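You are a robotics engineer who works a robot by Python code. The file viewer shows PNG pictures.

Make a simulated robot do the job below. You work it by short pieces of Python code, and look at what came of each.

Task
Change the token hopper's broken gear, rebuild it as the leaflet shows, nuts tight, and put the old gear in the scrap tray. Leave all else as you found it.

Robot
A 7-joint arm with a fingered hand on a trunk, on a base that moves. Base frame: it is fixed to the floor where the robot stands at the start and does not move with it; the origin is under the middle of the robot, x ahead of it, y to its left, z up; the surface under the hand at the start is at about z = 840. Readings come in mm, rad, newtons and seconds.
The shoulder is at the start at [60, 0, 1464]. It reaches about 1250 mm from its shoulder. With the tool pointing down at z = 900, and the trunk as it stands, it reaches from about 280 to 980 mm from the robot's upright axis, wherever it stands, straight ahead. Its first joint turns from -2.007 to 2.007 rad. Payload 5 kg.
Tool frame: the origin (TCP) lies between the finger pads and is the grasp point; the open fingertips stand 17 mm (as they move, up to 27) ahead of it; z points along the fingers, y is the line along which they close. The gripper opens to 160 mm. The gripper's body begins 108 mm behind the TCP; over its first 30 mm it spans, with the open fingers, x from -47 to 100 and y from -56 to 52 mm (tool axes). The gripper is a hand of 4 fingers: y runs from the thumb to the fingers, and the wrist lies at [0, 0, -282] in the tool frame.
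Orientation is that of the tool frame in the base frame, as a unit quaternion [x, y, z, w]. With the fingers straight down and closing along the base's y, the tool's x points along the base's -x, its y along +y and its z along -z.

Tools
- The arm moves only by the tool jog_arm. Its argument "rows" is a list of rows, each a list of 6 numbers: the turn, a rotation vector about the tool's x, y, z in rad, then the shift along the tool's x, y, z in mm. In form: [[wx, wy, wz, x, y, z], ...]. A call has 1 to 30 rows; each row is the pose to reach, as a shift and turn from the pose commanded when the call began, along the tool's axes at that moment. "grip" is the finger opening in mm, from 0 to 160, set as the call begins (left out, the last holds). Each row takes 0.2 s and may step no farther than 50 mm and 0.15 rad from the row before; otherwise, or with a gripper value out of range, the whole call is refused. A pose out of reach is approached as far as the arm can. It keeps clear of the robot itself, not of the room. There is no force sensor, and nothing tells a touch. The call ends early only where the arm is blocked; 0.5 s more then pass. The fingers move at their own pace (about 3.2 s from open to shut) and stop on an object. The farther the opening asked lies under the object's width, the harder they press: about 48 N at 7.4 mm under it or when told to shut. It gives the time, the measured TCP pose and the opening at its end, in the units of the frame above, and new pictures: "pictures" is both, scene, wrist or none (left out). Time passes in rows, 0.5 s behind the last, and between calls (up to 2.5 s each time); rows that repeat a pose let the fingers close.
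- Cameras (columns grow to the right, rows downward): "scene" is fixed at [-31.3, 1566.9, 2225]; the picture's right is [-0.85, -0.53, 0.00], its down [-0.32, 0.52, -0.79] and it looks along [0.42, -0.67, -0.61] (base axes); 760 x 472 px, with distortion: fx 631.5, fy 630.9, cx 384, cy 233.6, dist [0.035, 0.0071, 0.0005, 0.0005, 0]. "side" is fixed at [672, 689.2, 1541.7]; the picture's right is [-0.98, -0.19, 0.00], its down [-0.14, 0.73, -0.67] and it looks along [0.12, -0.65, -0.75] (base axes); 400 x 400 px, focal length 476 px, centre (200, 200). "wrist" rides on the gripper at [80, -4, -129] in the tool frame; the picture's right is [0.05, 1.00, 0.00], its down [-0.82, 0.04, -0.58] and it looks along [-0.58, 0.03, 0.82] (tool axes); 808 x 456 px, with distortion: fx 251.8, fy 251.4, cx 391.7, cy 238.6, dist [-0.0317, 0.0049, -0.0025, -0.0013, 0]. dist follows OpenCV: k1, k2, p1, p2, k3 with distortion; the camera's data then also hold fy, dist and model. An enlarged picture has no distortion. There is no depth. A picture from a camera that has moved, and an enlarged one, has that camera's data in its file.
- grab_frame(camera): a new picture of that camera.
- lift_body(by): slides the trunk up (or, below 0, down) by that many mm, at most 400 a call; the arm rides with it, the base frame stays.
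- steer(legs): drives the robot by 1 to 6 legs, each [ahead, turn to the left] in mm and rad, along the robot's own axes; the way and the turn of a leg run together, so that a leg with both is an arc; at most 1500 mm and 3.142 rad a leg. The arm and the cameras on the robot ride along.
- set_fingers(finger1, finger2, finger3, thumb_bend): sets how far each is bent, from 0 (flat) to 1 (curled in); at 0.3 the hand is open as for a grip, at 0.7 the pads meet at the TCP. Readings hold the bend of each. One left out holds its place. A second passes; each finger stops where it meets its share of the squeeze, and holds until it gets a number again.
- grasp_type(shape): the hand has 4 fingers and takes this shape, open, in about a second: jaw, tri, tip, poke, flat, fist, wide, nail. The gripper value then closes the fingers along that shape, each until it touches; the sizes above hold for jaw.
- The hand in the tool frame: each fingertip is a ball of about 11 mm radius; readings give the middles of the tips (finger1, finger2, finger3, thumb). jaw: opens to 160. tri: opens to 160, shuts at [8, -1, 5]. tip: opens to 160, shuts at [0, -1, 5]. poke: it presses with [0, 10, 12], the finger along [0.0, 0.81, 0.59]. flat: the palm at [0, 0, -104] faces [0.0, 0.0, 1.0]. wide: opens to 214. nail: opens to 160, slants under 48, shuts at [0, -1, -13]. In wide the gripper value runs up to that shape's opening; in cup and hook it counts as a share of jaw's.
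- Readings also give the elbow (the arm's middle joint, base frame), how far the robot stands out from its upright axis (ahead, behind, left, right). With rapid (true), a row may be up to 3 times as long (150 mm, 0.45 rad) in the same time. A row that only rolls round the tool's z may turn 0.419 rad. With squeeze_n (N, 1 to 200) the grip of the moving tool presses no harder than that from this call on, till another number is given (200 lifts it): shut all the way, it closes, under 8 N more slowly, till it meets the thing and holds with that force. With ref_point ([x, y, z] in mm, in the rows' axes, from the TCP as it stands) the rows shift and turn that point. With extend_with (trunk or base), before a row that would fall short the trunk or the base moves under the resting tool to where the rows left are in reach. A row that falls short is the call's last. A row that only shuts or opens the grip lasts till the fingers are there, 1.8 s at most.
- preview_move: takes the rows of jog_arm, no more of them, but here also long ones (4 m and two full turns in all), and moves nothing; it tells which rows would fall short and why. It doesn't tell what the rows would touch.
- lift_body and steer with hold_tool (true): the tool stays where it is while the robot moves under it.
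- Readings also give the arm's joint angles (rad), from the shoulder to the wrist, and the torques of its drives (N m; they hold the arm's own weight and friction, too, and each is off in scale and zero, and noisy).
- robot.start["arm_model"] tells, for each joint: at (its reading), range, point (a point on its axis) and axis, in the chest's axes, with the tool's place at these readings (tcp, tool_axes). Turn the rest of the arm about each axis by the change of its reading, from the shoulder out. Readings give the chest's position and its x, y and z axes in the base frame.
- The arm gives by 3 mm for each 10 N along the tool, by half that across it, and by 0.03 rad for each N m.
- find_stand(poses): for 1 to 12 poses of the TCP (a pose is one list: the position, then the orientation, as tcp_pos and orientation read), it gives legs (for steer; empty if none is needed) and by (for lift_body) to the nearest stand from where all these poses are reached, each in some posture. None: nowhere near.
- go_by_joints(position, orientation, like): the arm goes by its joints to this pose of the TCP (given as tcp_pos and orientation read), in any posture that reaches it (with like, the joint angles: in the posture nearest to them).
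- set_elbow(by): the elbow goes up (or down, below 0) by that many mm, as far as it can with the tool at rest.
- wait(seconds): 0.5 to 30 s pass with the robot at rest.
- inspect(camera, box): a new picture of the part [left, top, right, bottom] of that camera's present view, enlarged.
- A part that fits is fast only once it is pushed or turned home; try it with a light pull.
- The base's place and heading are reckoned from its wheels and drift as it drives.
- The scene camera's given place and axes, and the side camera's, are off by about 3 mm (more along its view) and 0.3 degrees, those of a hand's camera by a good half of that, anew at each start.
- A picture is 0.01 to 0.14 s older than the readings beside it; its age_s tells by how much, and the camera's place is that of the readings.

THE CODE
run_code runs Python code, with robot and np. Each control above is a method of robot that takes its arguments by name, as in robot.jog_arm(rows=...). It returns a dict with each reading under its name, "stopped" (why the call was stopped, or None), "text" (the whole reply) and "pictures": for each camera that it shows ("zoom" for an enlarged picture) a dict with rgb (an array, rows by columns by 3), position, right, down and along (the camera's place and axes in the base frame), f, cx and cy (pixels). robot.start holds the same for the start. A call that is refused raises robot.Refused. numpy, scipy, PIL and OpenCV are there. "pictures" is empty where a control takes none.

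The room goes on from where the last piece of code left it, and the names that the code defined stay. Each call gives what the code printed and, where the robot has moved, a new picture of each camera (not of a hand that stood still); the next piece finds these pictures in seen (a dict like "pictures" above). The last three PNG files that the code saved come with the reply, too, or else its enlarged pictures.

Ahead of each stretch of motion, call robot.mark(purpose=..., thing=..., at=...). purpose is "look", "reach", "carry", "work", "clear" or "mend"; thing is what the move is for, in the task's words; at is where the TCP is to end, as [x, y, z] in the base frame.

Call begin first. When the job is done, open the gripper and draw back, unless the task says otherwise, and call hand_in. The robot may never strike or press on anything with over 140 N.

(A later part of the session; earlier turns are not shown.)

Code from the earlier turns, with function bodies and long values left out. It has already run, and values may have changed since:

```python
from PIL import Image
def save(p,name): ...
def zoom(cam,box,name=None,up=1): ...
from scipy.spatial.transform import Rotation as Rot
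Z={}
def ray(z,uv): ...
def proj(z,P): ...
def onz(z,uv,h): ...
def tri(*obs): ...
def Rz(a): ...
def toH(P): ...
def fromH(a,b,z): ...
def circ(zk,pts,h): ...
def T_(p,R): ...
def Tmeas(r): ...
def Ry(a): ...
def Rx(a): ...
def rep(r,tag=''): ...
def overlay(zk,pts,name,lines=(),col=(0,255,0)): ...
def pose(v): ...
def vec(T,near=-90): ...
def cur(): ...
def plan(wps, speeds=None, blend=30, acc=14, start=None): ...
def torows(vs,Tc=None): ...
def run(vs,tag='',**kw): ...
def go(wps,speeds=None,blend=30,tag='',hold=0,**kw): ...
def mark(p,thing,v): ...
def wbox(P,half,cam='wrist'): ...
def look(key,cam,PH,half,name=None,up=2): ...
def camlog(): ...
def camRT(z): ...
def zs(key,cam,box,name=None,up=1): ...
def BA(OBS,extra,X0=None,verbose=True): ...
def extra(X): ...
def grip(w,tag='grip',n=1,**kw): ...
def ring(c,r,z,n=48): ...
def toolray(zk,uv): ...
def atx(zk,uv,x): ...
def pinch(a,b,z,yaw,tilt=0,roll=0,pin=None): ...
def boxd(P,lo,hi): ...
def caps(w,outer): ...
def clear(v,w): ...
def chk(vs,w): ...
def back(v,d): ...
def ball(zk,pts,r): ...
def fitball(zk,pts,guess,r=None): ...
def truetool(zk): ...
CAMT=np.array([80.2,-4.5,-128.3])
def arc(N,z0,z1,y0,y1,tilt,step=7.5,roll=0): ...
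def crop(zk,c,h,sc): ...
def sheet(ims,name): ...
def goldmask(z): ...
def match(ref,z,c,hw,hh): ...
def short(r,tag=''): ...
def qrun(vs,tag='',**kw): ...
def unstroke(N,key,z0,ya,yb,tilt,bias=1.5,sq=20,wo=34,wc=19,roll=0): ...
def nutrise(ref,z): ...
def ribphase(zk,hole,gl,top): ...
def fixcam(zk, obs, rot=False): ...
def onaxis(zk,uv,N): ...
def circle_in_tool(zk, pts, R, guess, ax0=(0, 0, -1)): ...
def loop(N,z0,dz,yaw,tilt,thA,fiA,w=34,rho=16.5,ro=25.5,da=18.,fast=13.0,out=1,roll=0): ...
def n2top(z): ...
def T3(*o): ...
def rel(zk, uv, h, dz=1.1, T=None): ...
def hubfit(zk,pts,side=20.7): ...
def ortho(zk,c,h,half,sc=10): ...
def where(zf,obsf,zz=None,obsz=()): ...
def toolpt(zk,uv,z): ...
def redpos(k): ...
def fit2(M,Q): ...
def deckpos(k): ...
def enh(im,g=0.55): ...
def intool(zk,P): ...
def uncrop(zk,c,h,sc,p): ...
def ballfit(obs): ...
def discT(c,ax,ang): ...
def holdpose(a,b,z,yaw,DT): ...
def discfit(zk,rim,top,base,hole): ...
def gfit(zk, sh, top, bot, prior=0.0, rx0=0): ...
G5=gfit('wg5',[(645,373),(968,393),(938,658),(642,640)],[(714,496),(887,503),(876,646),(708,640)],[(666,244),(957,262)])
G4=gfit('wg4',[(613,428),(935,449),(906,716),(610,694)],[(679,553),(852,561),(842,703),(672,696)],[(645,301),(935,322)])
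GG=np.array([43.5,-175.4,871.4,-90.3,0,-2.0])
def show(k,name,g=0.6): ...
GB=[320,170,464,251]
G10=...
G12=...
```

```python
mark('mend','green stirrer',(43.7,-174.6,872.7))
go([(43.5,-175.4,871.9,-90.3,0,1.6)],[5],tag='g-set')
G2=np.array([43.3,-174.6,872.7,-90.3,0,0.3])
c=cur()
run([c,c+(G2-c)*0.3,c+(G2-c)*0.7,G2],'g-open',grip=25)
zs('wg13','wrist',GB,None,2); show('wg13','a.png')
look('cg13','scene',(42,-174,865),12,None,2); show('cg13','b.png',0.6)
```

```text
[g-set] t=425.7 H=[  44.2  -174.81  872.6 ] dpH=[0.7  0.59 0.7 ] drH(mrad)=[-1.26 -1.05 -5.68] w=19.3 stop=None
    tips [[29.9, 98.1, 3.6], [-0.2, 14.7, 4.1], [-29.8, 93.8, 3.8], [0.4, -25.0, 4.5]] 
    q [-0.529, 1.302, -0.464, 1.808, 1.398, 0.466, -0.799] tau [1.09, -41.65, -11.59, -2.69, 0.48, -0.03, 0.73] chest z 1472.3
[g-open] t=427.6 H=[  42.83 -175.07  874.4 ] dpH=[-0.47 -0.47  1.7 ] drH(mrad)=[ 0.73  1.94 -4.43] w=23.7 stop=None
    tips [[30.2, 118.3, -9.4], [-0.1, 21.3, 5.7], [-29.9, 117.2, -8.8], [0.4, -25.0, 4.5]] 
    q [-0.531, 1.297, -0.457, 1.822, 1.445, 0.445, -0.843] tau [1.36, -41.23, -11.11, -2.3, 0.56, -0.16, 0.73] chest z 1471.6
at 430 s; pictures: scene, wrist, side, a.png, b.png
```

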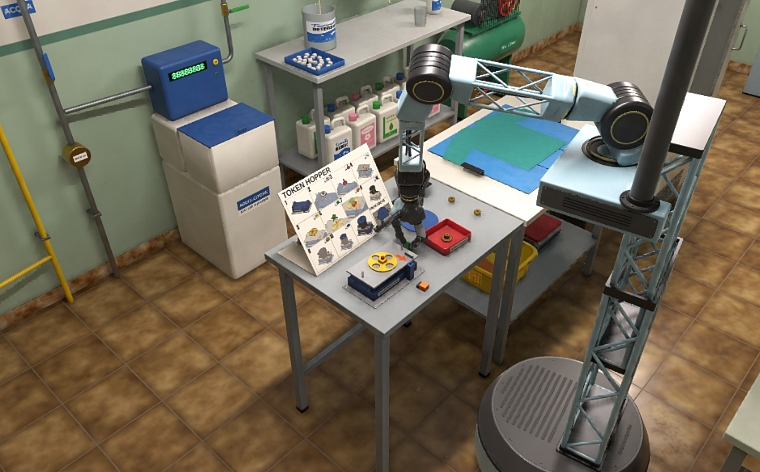

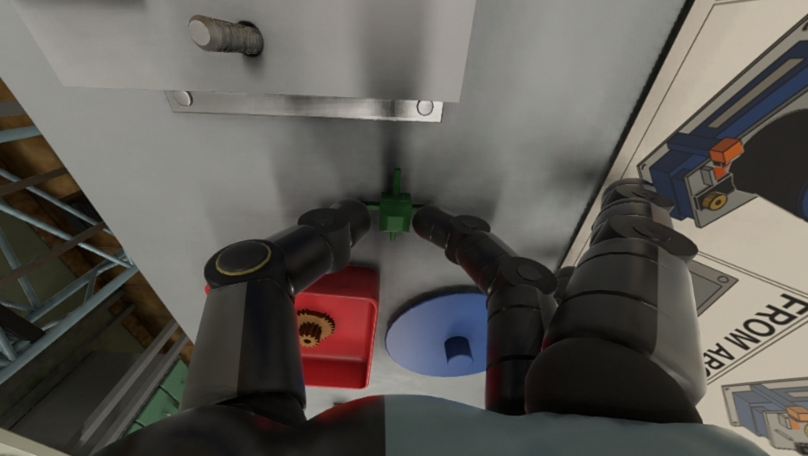

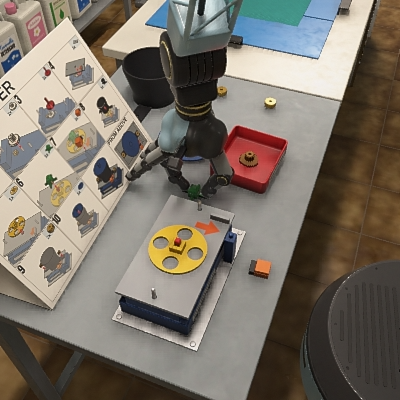

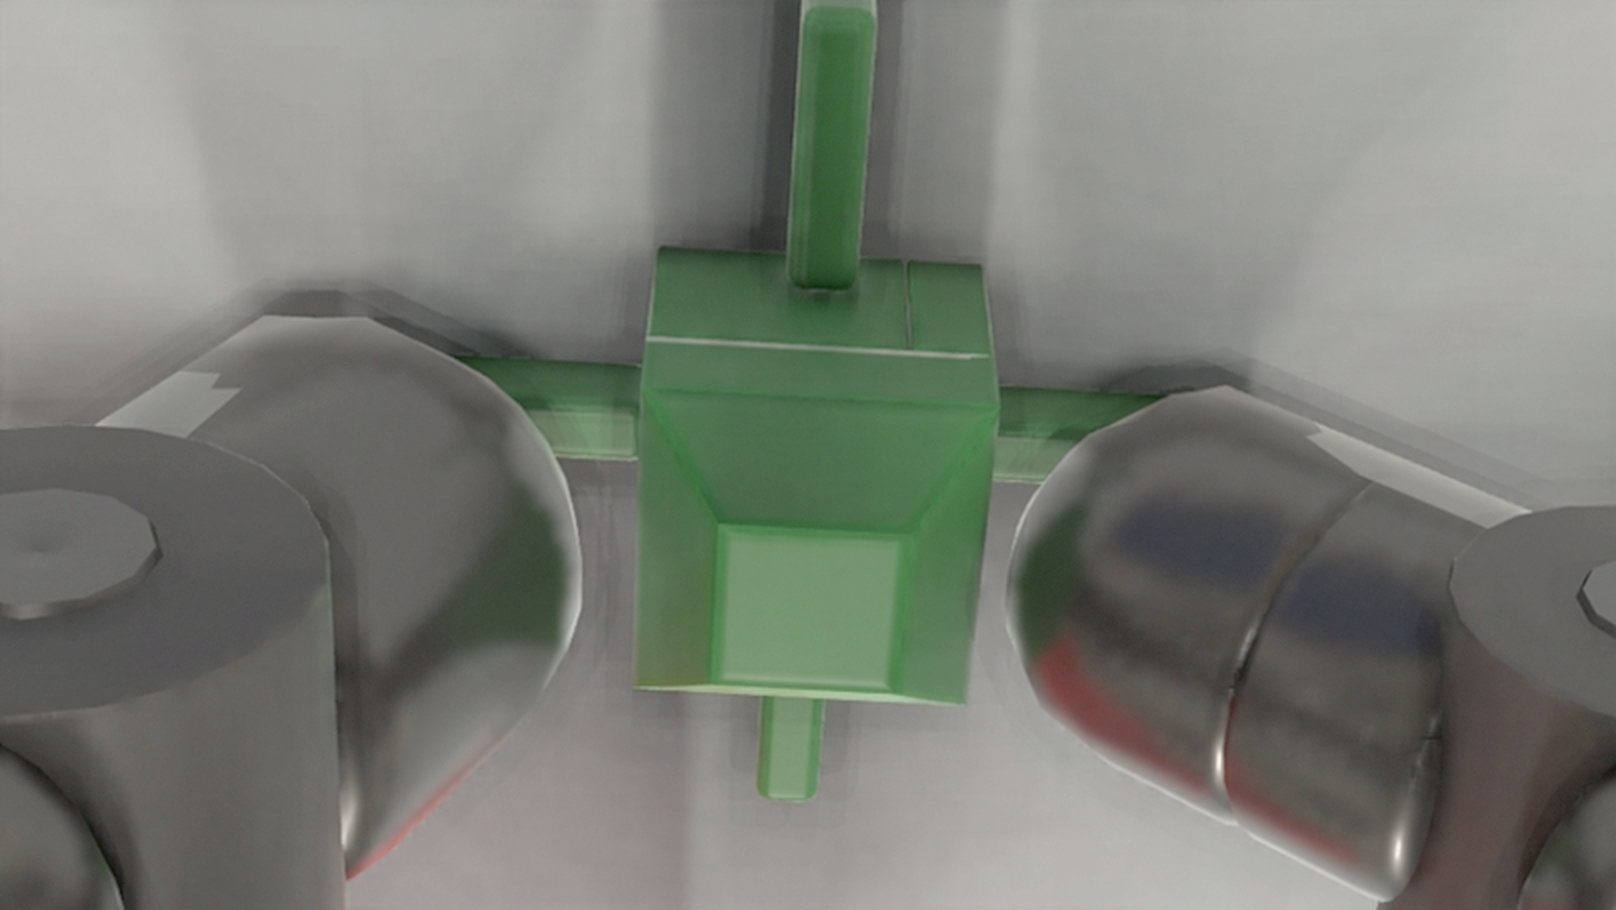

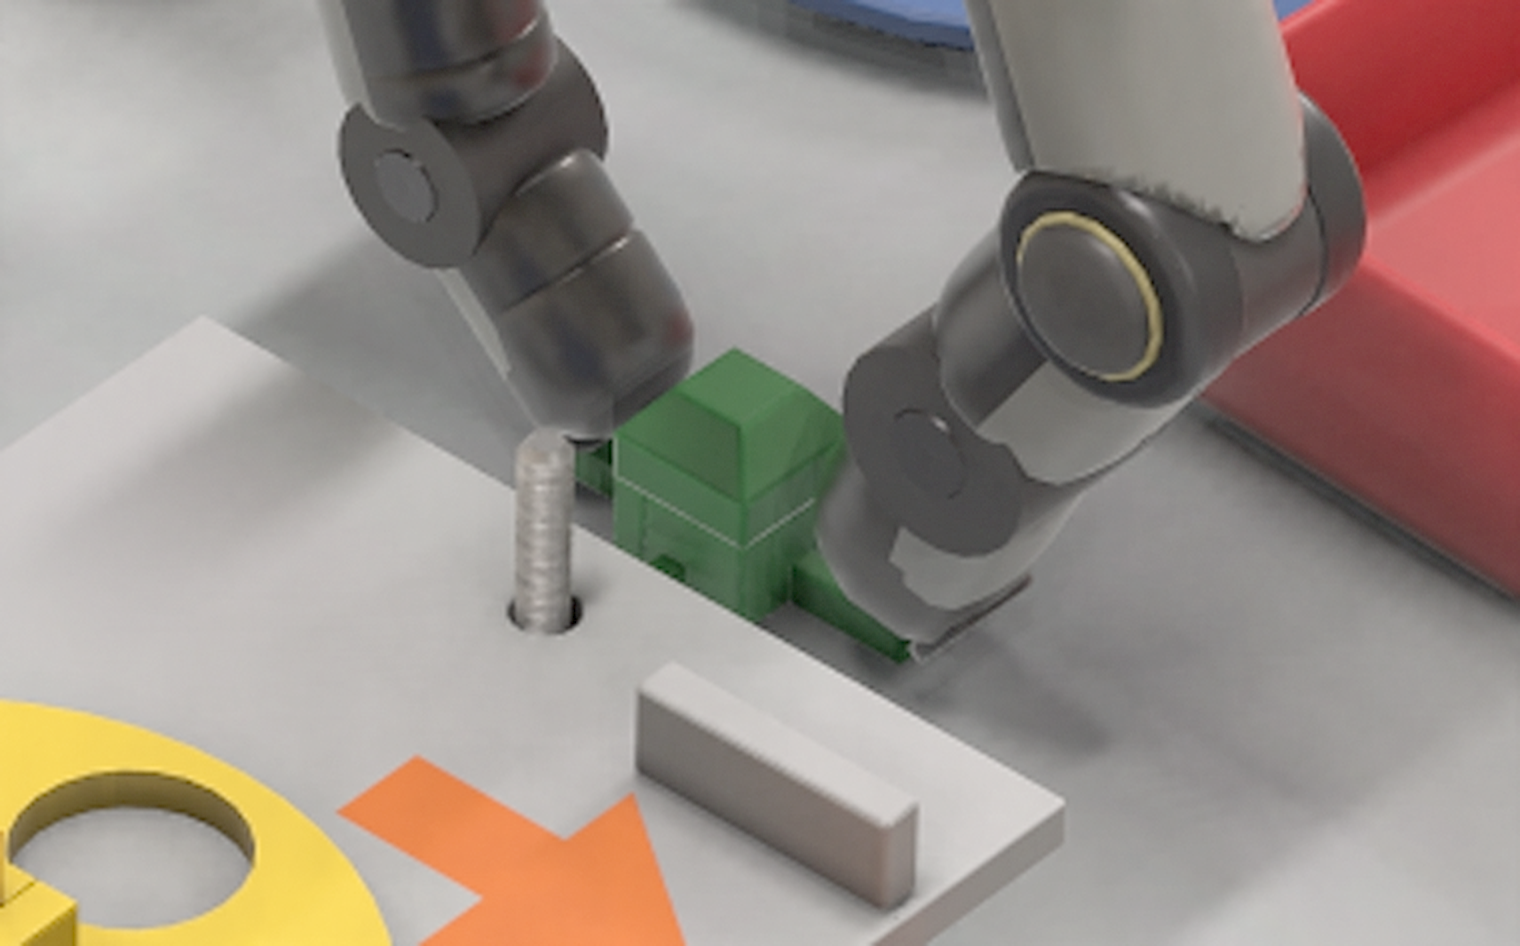

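```python
G13=gfit('wg13',[(641,388),(1000,408),(966,705),(634,689)],[(720,522),(913,532),(897,695),(711,685)],[(659,246),(982,265)])
for G,n in ((G4,'G4'),(G5,'G5'),(G10,'G10'),(G12,'G12'),(G13,'G13')):
    print(n,(G@[0,-25,11.8,1])[:3].round(2),(G@[0,20,11.8,1])[:3].round(2))
# thumb nail's near corner in each picture, as a point at x = 6 in the tool frame
for k,p in (('wg10',(352,321)),('wg12',(372,319)),('wg13',(365,318)),('wg5',(497,312)),('wg4',(468,370))):
    print(k,toolpt(k,p,14.5).round(2))
```

```text
wg13 [ 2.4  -0.01  3.22] [-0.2  0.6  0.5] 0.16
G4 [  1.73 -26.18  16.6 ] [ 1.61 18.77 14.36]
G5 [  1.87 -26.24  15.55] [ 1.6  18.76 14.88]
G10 [  2.84 -26.79  13.89] [ 2.54 18.18 15.61]
G12 [  2.78 -26.7   14.76] [ 2.36 18.27 13.31]
G13 [  2.73 -24.97  15.1 ] [ 2.37 20.03 14.96]
wg10 [  9.27 -25.91  14.5 ]
wg12 [  9.45 -24.8   14.5 ]
wg13 [  9.49 -25.18  14.5 ]
wg5 [  8.86 -20.57  14.5 ]
wg4 [  8.84 -20.79  14.5 ]
at 430 s; pictures: none, as the robot has not moved
```

```python
G3=G2+[1.2,0.6,0.6,0,0,1.3]
run([G2+(G3-G2)*[0.3,0.3,1,0,0,0.7],G3],'g-adj')
run([G3]*4,'g-pinch',grip=0,squeeze_n=12)
zs('wg14','wrist',GB,None,2)
mark('carry','green stirrer',(1.5,1.2,955.6))
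go([G3+[0,0,12,0,0,0]],[5],tag='g-lift')
zs('wg15','wrist',GB,None,2); show('wg14','a.png'); show('wg15','b.png')
print(match(Z['wg14'],Z['wg15'],(395,260),70,90))
```

```text
[g-adj] t=430.6 H=[  44.41 -173.76  875.9 ] dpH=[-0.09  0.24  2.6 ] drH(mrad)=[-0.73 -6.67 -4.42] w=23.1 stop=None
    tips [[29.8, 119.9, -11.0], [0.5, 23.3, 6.7], [-30.2, 120.3, -10.1], [0.4, -25.0, 4.5]] 
    q [-0.538, 1.302, -0.471, 1.81, 1.407, 0.471, -0.801] tau [0.91, -40.15, -11.47, -3.05, 0.52, 0.02, 0.71] chest z 1471.6
[g-pinch] t=432.4 H=[  44.53 -173.84  875.4 ] dpH=[0.03 0.16 2.1 ] drH(mrad)=[-0.99 -3.85 -4.42] w=14.6 stop=None
    tips [[29.6, 100.1, 2.0], [0.3, 17.6, 7.0], [-29.4, 98.4, 2.8], [0.3, -19.8, 3.8]] 
    q [-0.538, 1.302, -0.471, 1.808, 1.405, 0.473, -0.799] tau [1.46, -41.53, -11.56, -2.48, 0.45, -0.1, 0.76] chest z 1471.6
[g-lift] t=433.5 H=[  44.55 -175.05  887.  ] dpH=[ 0.05 -1.05  1.7 ] drH(mrad)=[ 1.83 -3.59 -4.46] w=14.6 stop=None
    tips [[30.2, 98.1, 3.6], [0.3, 17.6, 7.0], [-29.6, 94.1, 4.5], [0.3, -19.8, 3.8]] 
    q [-0.539, 1.281, -0.478, 1.826, 1.393, 0.476, -0.794] tau [0.69, -41.38, -12.07, -3.18, 0.39, 0.0, 0.8] chest z 1471.6
(array([0., 0.]), 0.9798596501350403)
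at 433 s; pictures: scene, wrist, side, a.png, b.png
```

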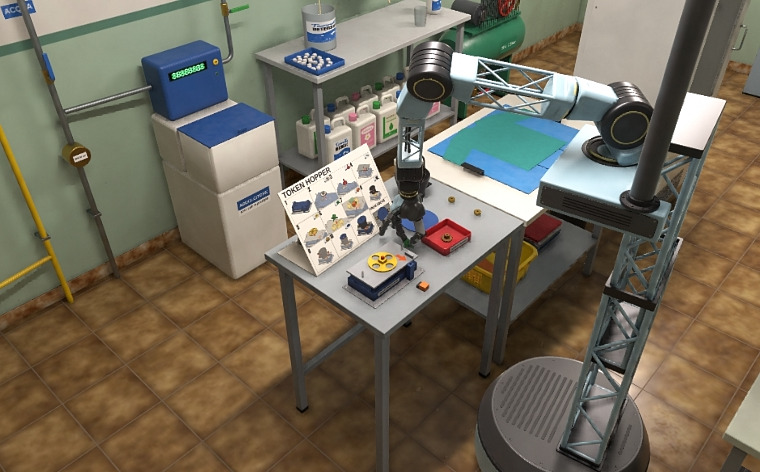

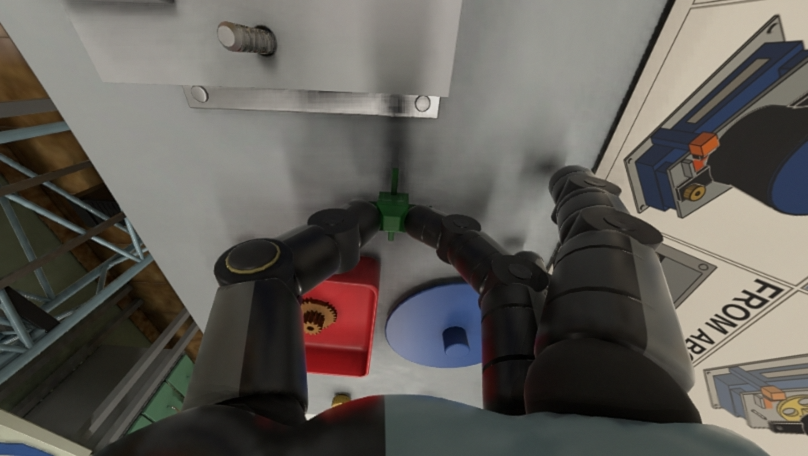

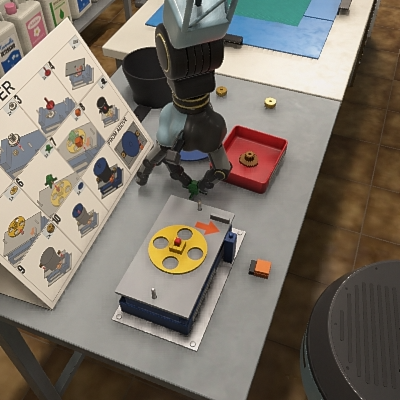

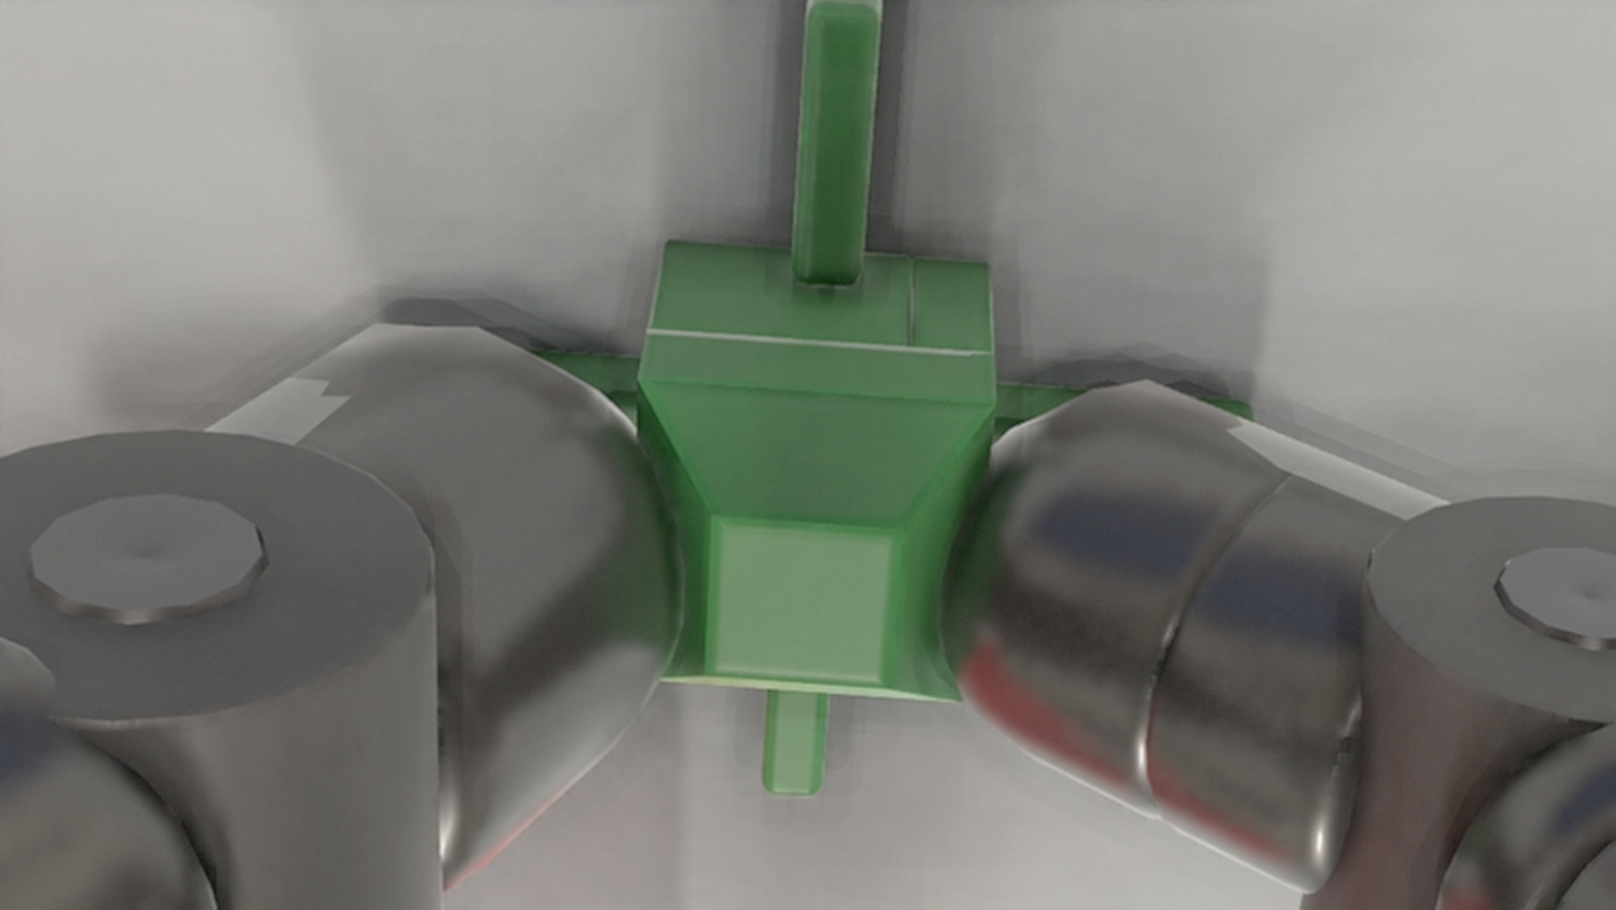

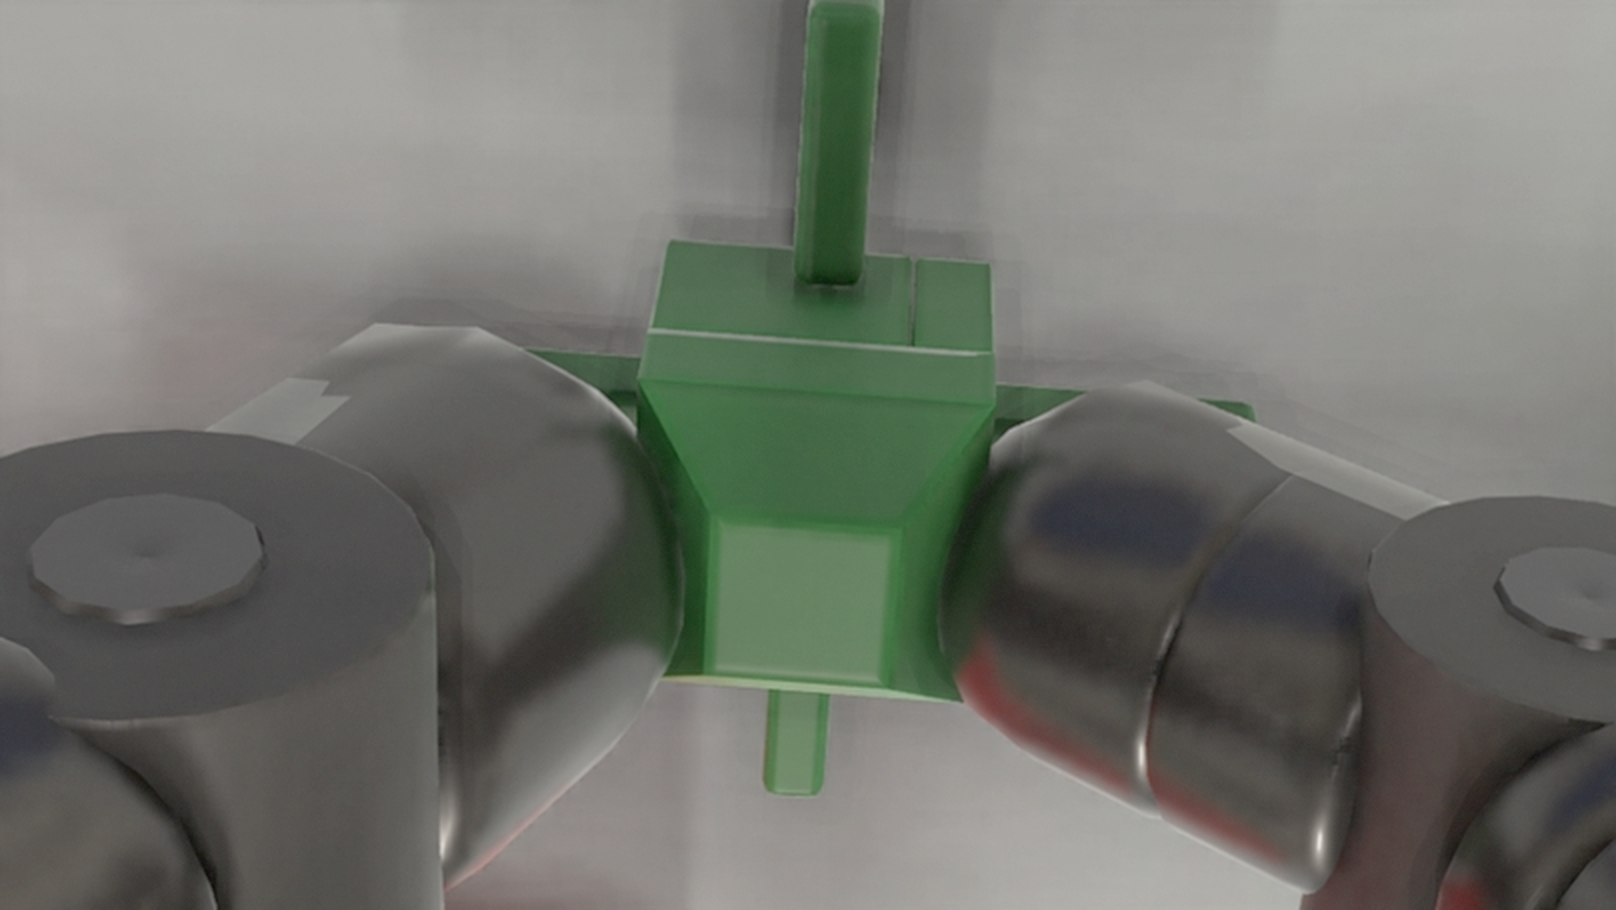

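```python
G15=gfit('wg15',[(639,378),(995,402),(962,702),(632,679)],[(712,516),(903,526),(893,690),(703,676)],[(670,240),(992,264)])
GT=G15.copy(); GT[:3,3]=CAMT+(G15[:3,3]-CAMT)*1.021
rv=Rot.from_matrix(GT[:3,:3]).as_rotvec(); rv[1]-=np.radians(0.5); GT[:3,:3]=Rot.from_rotvec(rv).as_matrix()
GI=holdpose(1.7,0.9,951-1.1,-90+0.35,GT); print(GI.round(2))
vs=plan([cur()+[0,0,95,0,0,0],GI+[0,-25,26,0,0,0],GI+[0,0,24,0,0,0],GI+[0,0,15.5,0,0,0]],[22,28,12,5],blend=[35,12,4],acc=7)
chk(vs,16); print(np.round(vs,1))
```

```text
wg15 [ 2.46 -0.16  3.78] [-2.8  0.5  0.2] 0.19
[  2.1    0.07 956.44 -89.49   0.04   2.77]
15 rows; clearance bowl,deck,orange,rib,leaflet,table,boxes [1009.    38.1   50.7   43.    15.8   21.8   28.7] [ 0 14 10  8  0  0  7]
[[  44.5 -174.   892.2  -90.3    0.     1.6]
 [  44.5 -174.   905.4  -90.3    0.     1.6]
 [  44.5 -174.   924.6  -90.3    0.     1.6]
 [  44.5 -174.   945.4  -90.3    0.     1.6]
 [  43.2 -169.3  966.5  -90.3    0.     1.6]
 [  37.8 -150.4  979.7  -90.2    0.     1.8]
 [  30.6 -125.1  981.   -90.     0.     2. ]
 [  23.3  -99.6  981.4  -89.9    0.     2.2]
 [  16.1  -74.2  981.7  -89.8    0.     2.4]
 [   9.   -49.2  982.1  -89.6    0.     2.6]
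 [   3.6  -29.1  982.3  -89.5    0.     2.7]
 [   2.1  -14.7  981.6  -89.5    0.     2.8]
 [   2.1   -3.6  980.7  -89.5    0.     2.8]
 [   2.1    0.1  976.   -89.5    0.     2.8]
 [   2.1    0.1  971.9  -89.5    0.     2.8]]
at 433 s; pictures: none, as the robot has not moved
```

```python
mark('carry','green stirrer',GI)
run(vs,'g-carry')
zs('wg16','wrist',GB,None,2)
print(match(Z['wg15'],Z['wg16'],(405,260),60,70))
zs('wg17','wrist',[290,130,490,243],None,2); show('wg17','a.png',0.7)
look('cg17','scene',(1.7,0.85,948),12,None,2); show('cg17','b.png',0.6)
look('sg17','side',(1.7,0.85,948),34,None,2); show('sg17','c.png',0.6)
```

```text
[g-carry] t=437.0 H=[  3.     0.17 973.  ] dpH=[0.91 0.11 1.06] drH(mrad)=[ 0.84 -2.71 -5.88] w=14.6 stop=None
    tips [[30.2, 98.1, 3.6], [0.3, 17.6, 7.0], [-29.6, 93.3, 5.0], [0.3, -19.8, 3.8]] 
    q [-0.881, 1.18, -0.592, 1.801, 1.183, 0.627, -0.314] tau [1.62, -41.37, -12.89, -4.32, 0.53, -0.13, 0.71] chest z 1472.0
(array([0., 1.]), 0.9698017239570618)
at 437 s; pictures: scene, wrist, side, a.png, b.png, c.png
```

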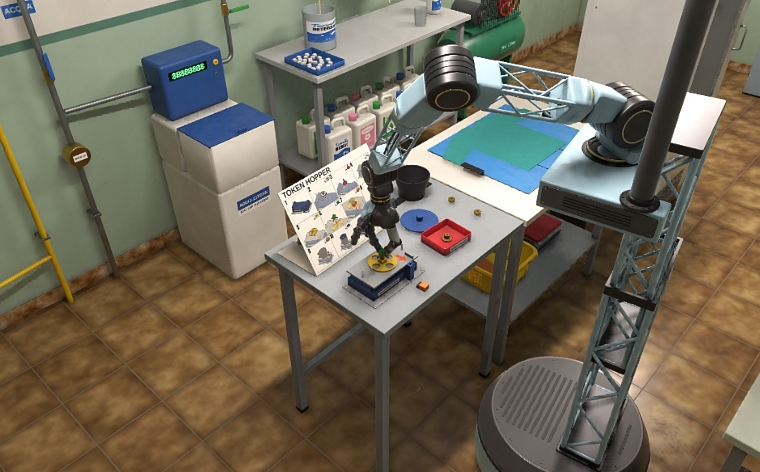

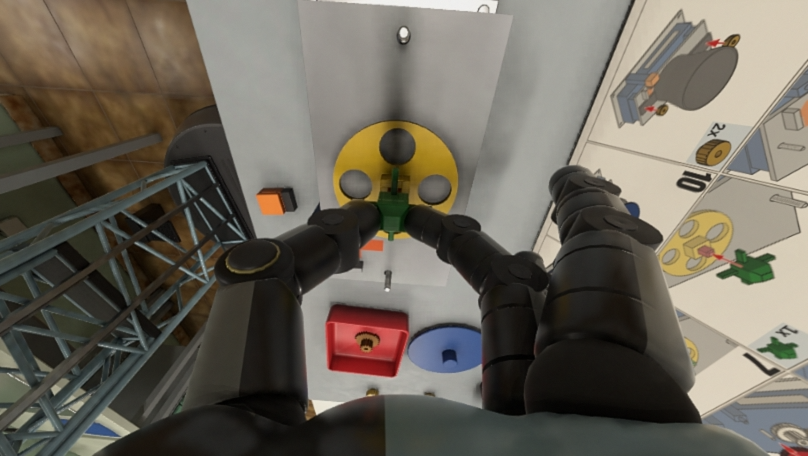

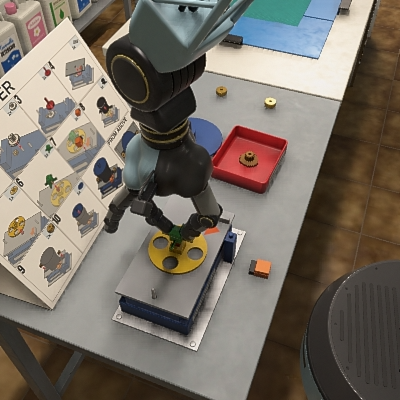

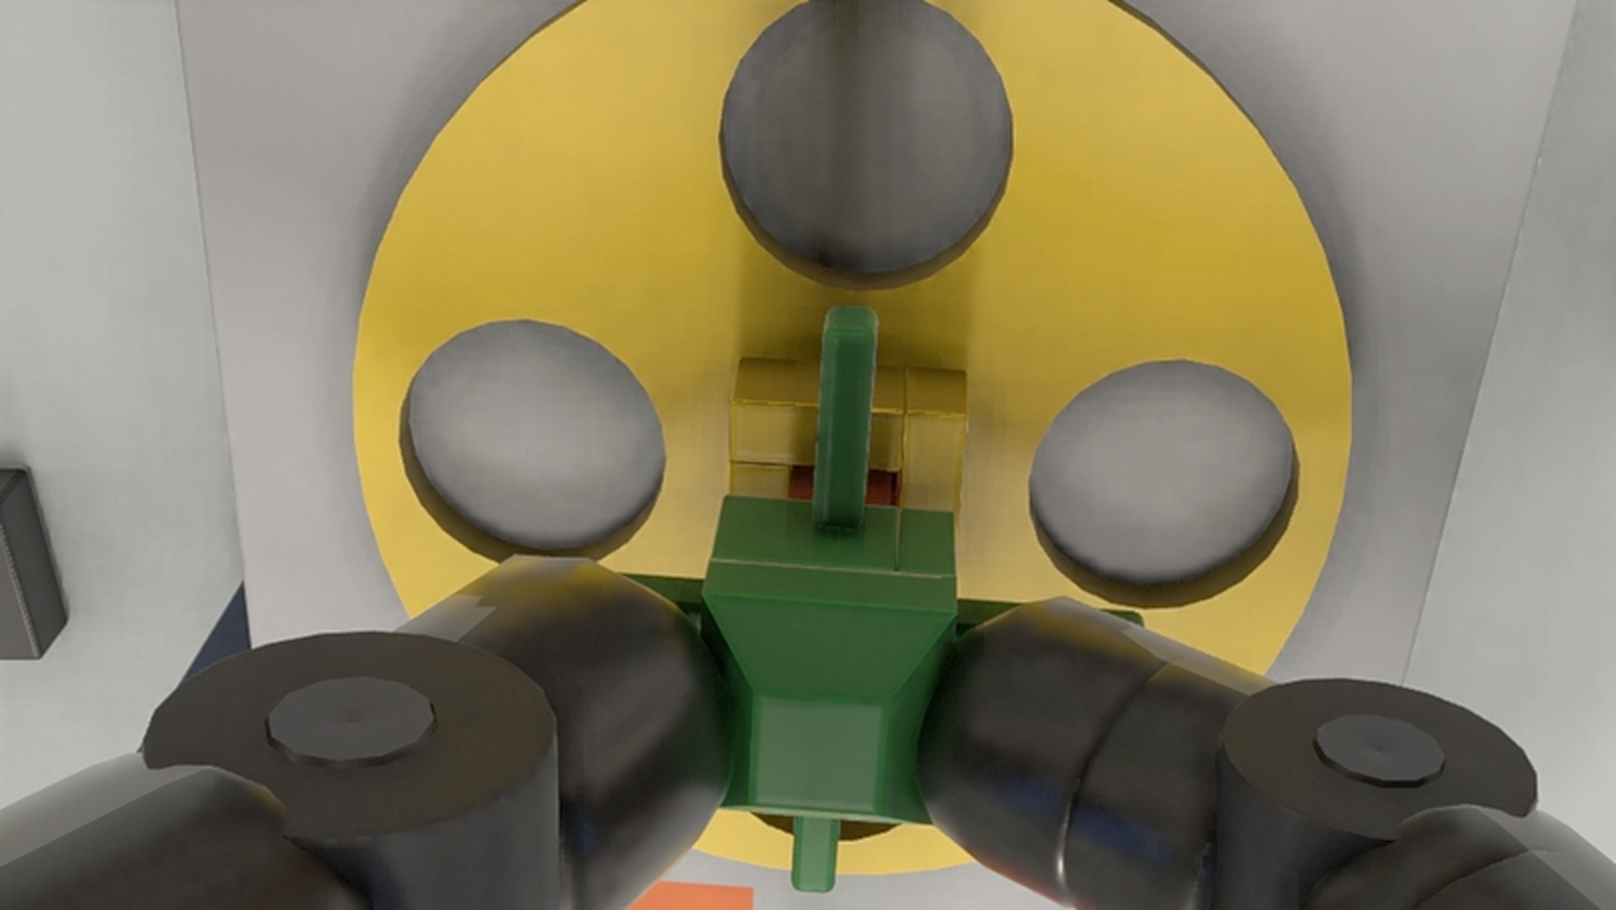

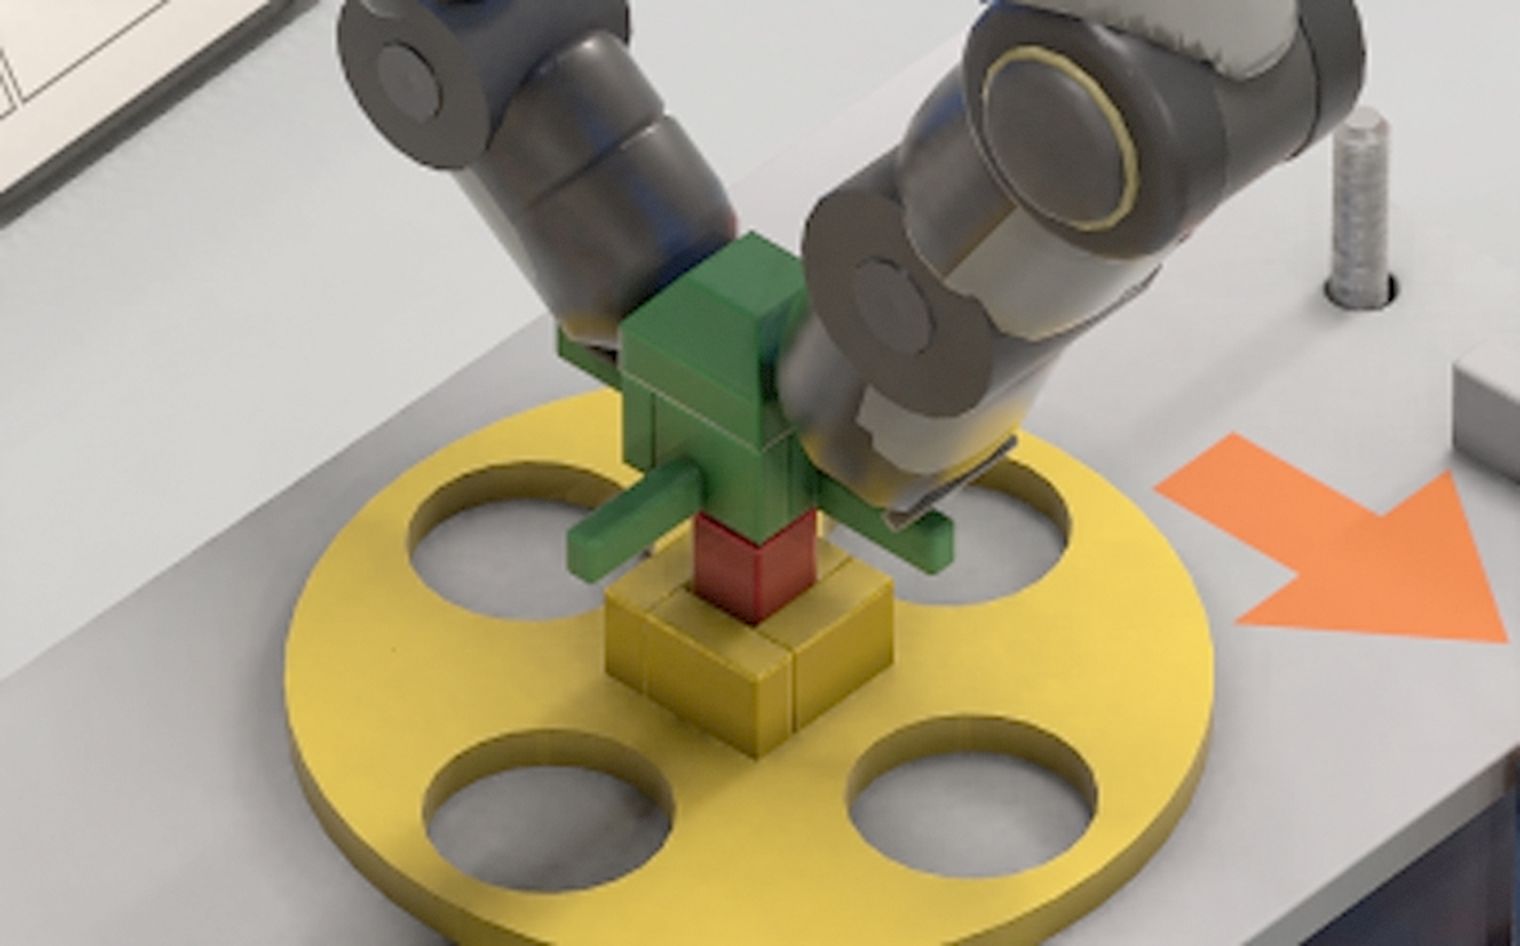

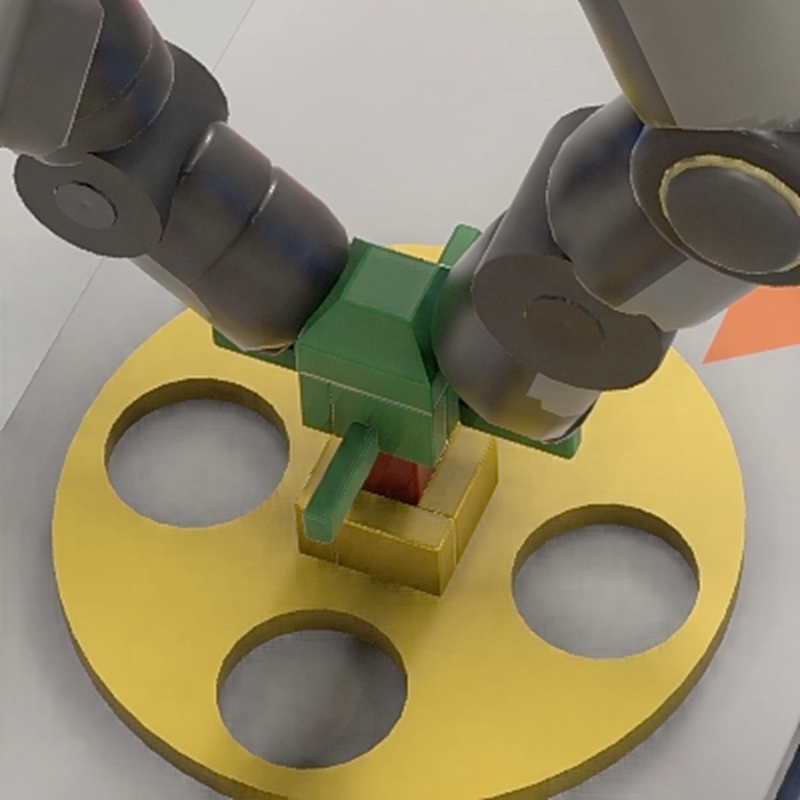

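```python
zs('wg17f','wrist',[0,0,808,456],None,2)
obs={'g--+':((760,543),(434,467),(724,495)),'g++':((623,462),(302,425),(952,513)),'h-+':((757,675),(442,541),(732,402)),'h++':((605,588),(296,497),(966,414)),
 'gs-+':((760,410),(433,386),(704,592)),'gs++':((620,327),(297,346),(958,611)),'hb-+':((757,759),(440,596),(739,357)),'hb++':((607,672),(299,551),(966,370))}
for k,(c,s,w) in obs.items():
    print(k,T3(('cg17',c),('sg17',s)),T3(('cg17',c),('wg17',w)),T3(('cg17',c),('sg17',s),('wg17',w)))
print('shaft', [toH(onz('cg17',p,933.8)).round(2) for p in [(759,624),(695,588),(816,583)]])
print('hub', [toH(onz('cg17',p,933.8)).round(2) for p in [(757,675),(605,588),(893,577)]])
```

```text
g--+ (array([ -7.3,  10.5, 949.8]), np.float64(0.0)) (array([ -6.2,   9.4, 948.4]), np.float64(0.1)) (array([ -6.4,   9.4, 948.4]), np.float64(0.4))
g++ (array([ 11.6,  10.4, 949.6]), np.float64(0.0)) (array([ 12.7,   9.2, 948.3]), np.float64(0.1)) (array([ 12.5,   9.3, 948.3]), np.float64(0.4))
h-+ (array([ -7.8,  11. , 933.6]), np.float64(0.5)) (array([ -6.9,  10.9, 932.5]), np.float64(0.2)) (array([ -7.2,  10.7, 932.6]), np.float64(0.8))
h++ (array([ 13.5,  10.8, 932.6]), np.float64(0.3)) (array([ 13.8,  11.3, 932.4]), np.float64(0.3)) (array([ 13.6,  11.1, 932.6]), np.float64(0.6))
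gs-+ (array([ -7.7,  10.6, 967.4]), np.float64(0.2)) (array([ -6.2,   9.3, 965.6]), np.float64(0.0)) (array([ -6.5,   9.2, 965.6]), np.float64(0.6))
gs++ (array([ 11. ,  11.2, 967.9]), np.float64(0.0)) (array([ 13. ,   9.2, 965.6]), np.float64(0.1)) (array([ 12.6,   9.3, 965.5]), np.float64(0.7))
hb-+ (array([ -7.9,  11.9, 922.7]), np.float64(0.1)) (array([ -7.1,  11.1, 921.7]), np.float64(0.2)) (array([ -7.3,  11.1, 921.6]), np.float64(0.3))
hb++ (array([ 12.9,  11.7, 922.2]), np.float64(0.1)) (array([ 13.9,  11. , 921. ]), np.float64(0.4)) (array([ 13.7,  11. , 921. ]), np.float64(0.5))
shaft [array([ -2.77,   5.82, 933.8 ]), array([  5.81,   6.03, 933.8 ]), array([ -2.65,  -2.79, 933.8 ])]
hub [array([ -8.01,  11.8 , 933.8 ]), array([ 12.5 ,  12.15, 933.8 ]), array([ -7.73,  -8.73, 933.8 ])]
at 437 s; pictures: 691_zoom.png
```

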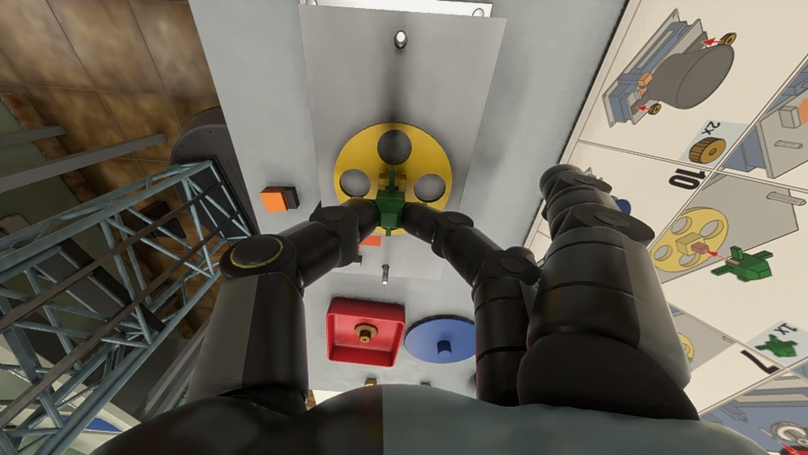

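```python
GI=GI+[-0.6,0.7,0,0.7,0,0]
go([GI+[0,0,12.5,0,0,0],GI+[0,0,7,0,0,0]],[2,2.5],blend=1,tag='g-enter')
zs('wg18','wrist',GB,None,2); d,sc=match(Z['wg16'],Z['wg18'],(405,260),60,70); print(d,sc)
if np.abs(d).max()<=5:
    go([GI+[0,0,-1.0,0,0,0]],[3],tag='g-seat')
zs('wg19','wrist',GB,None,2); print(match(Z['wg16'],Z['wg19'],(405,260),60,70)); show('wg19','a.png',0.7)
look('cg19','scene',(1.7,0.85,940),12,None,2); show('cg19','b.png',0.6)
```

```text
[g-enter] t=438.4 H=[  1.97   0.79 964.6 ] dpH=[0.47 0.02 1.16] drH(mrad)=[-0.19 -1.44  3.19] w=14.6 stop=None
    tips [[30.2, 98.1, 3.6], [0.3, 17.6, 7.0], [-29.6, 93.3, 5.0], [-0.4, -19.6, 4.2]] 
    q [-0.874, 1.19, -0.578, 1.794, 1.185, 0.616, -0.332] tau [1.72, -42.19, -12.84, -4.82, 0.53, -0.06, 0.72] chest z 1472.0
[0. 0.] 0.9877529144287109
[g-seat] t=439.3 H=[  1.47   1.82 957.4 ] dpH=[-0.03  1.05  1.96] drH(mrad)=[-0.19 -1.44  3.19] w=14.6 stop=None
    tips [[30.2, 98.1, 3.6], [0.3, 17.6, 7.0], [-29.6, 93.3, 5.0], [-0.4, -19.6, 4.2]] 
    q [-0.867, 1.201, -0.569, 1.787, 1.19, 0.607, -0.335] tau [0.92, -42.1, -12.76, -4.41, 0.46, -0.11, 0.78] chest z 1472.0
(array([0., 0.]), 0.9835048317909241)
at 439 s; pictures: scene, wrist, side, a.png, b.png
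```

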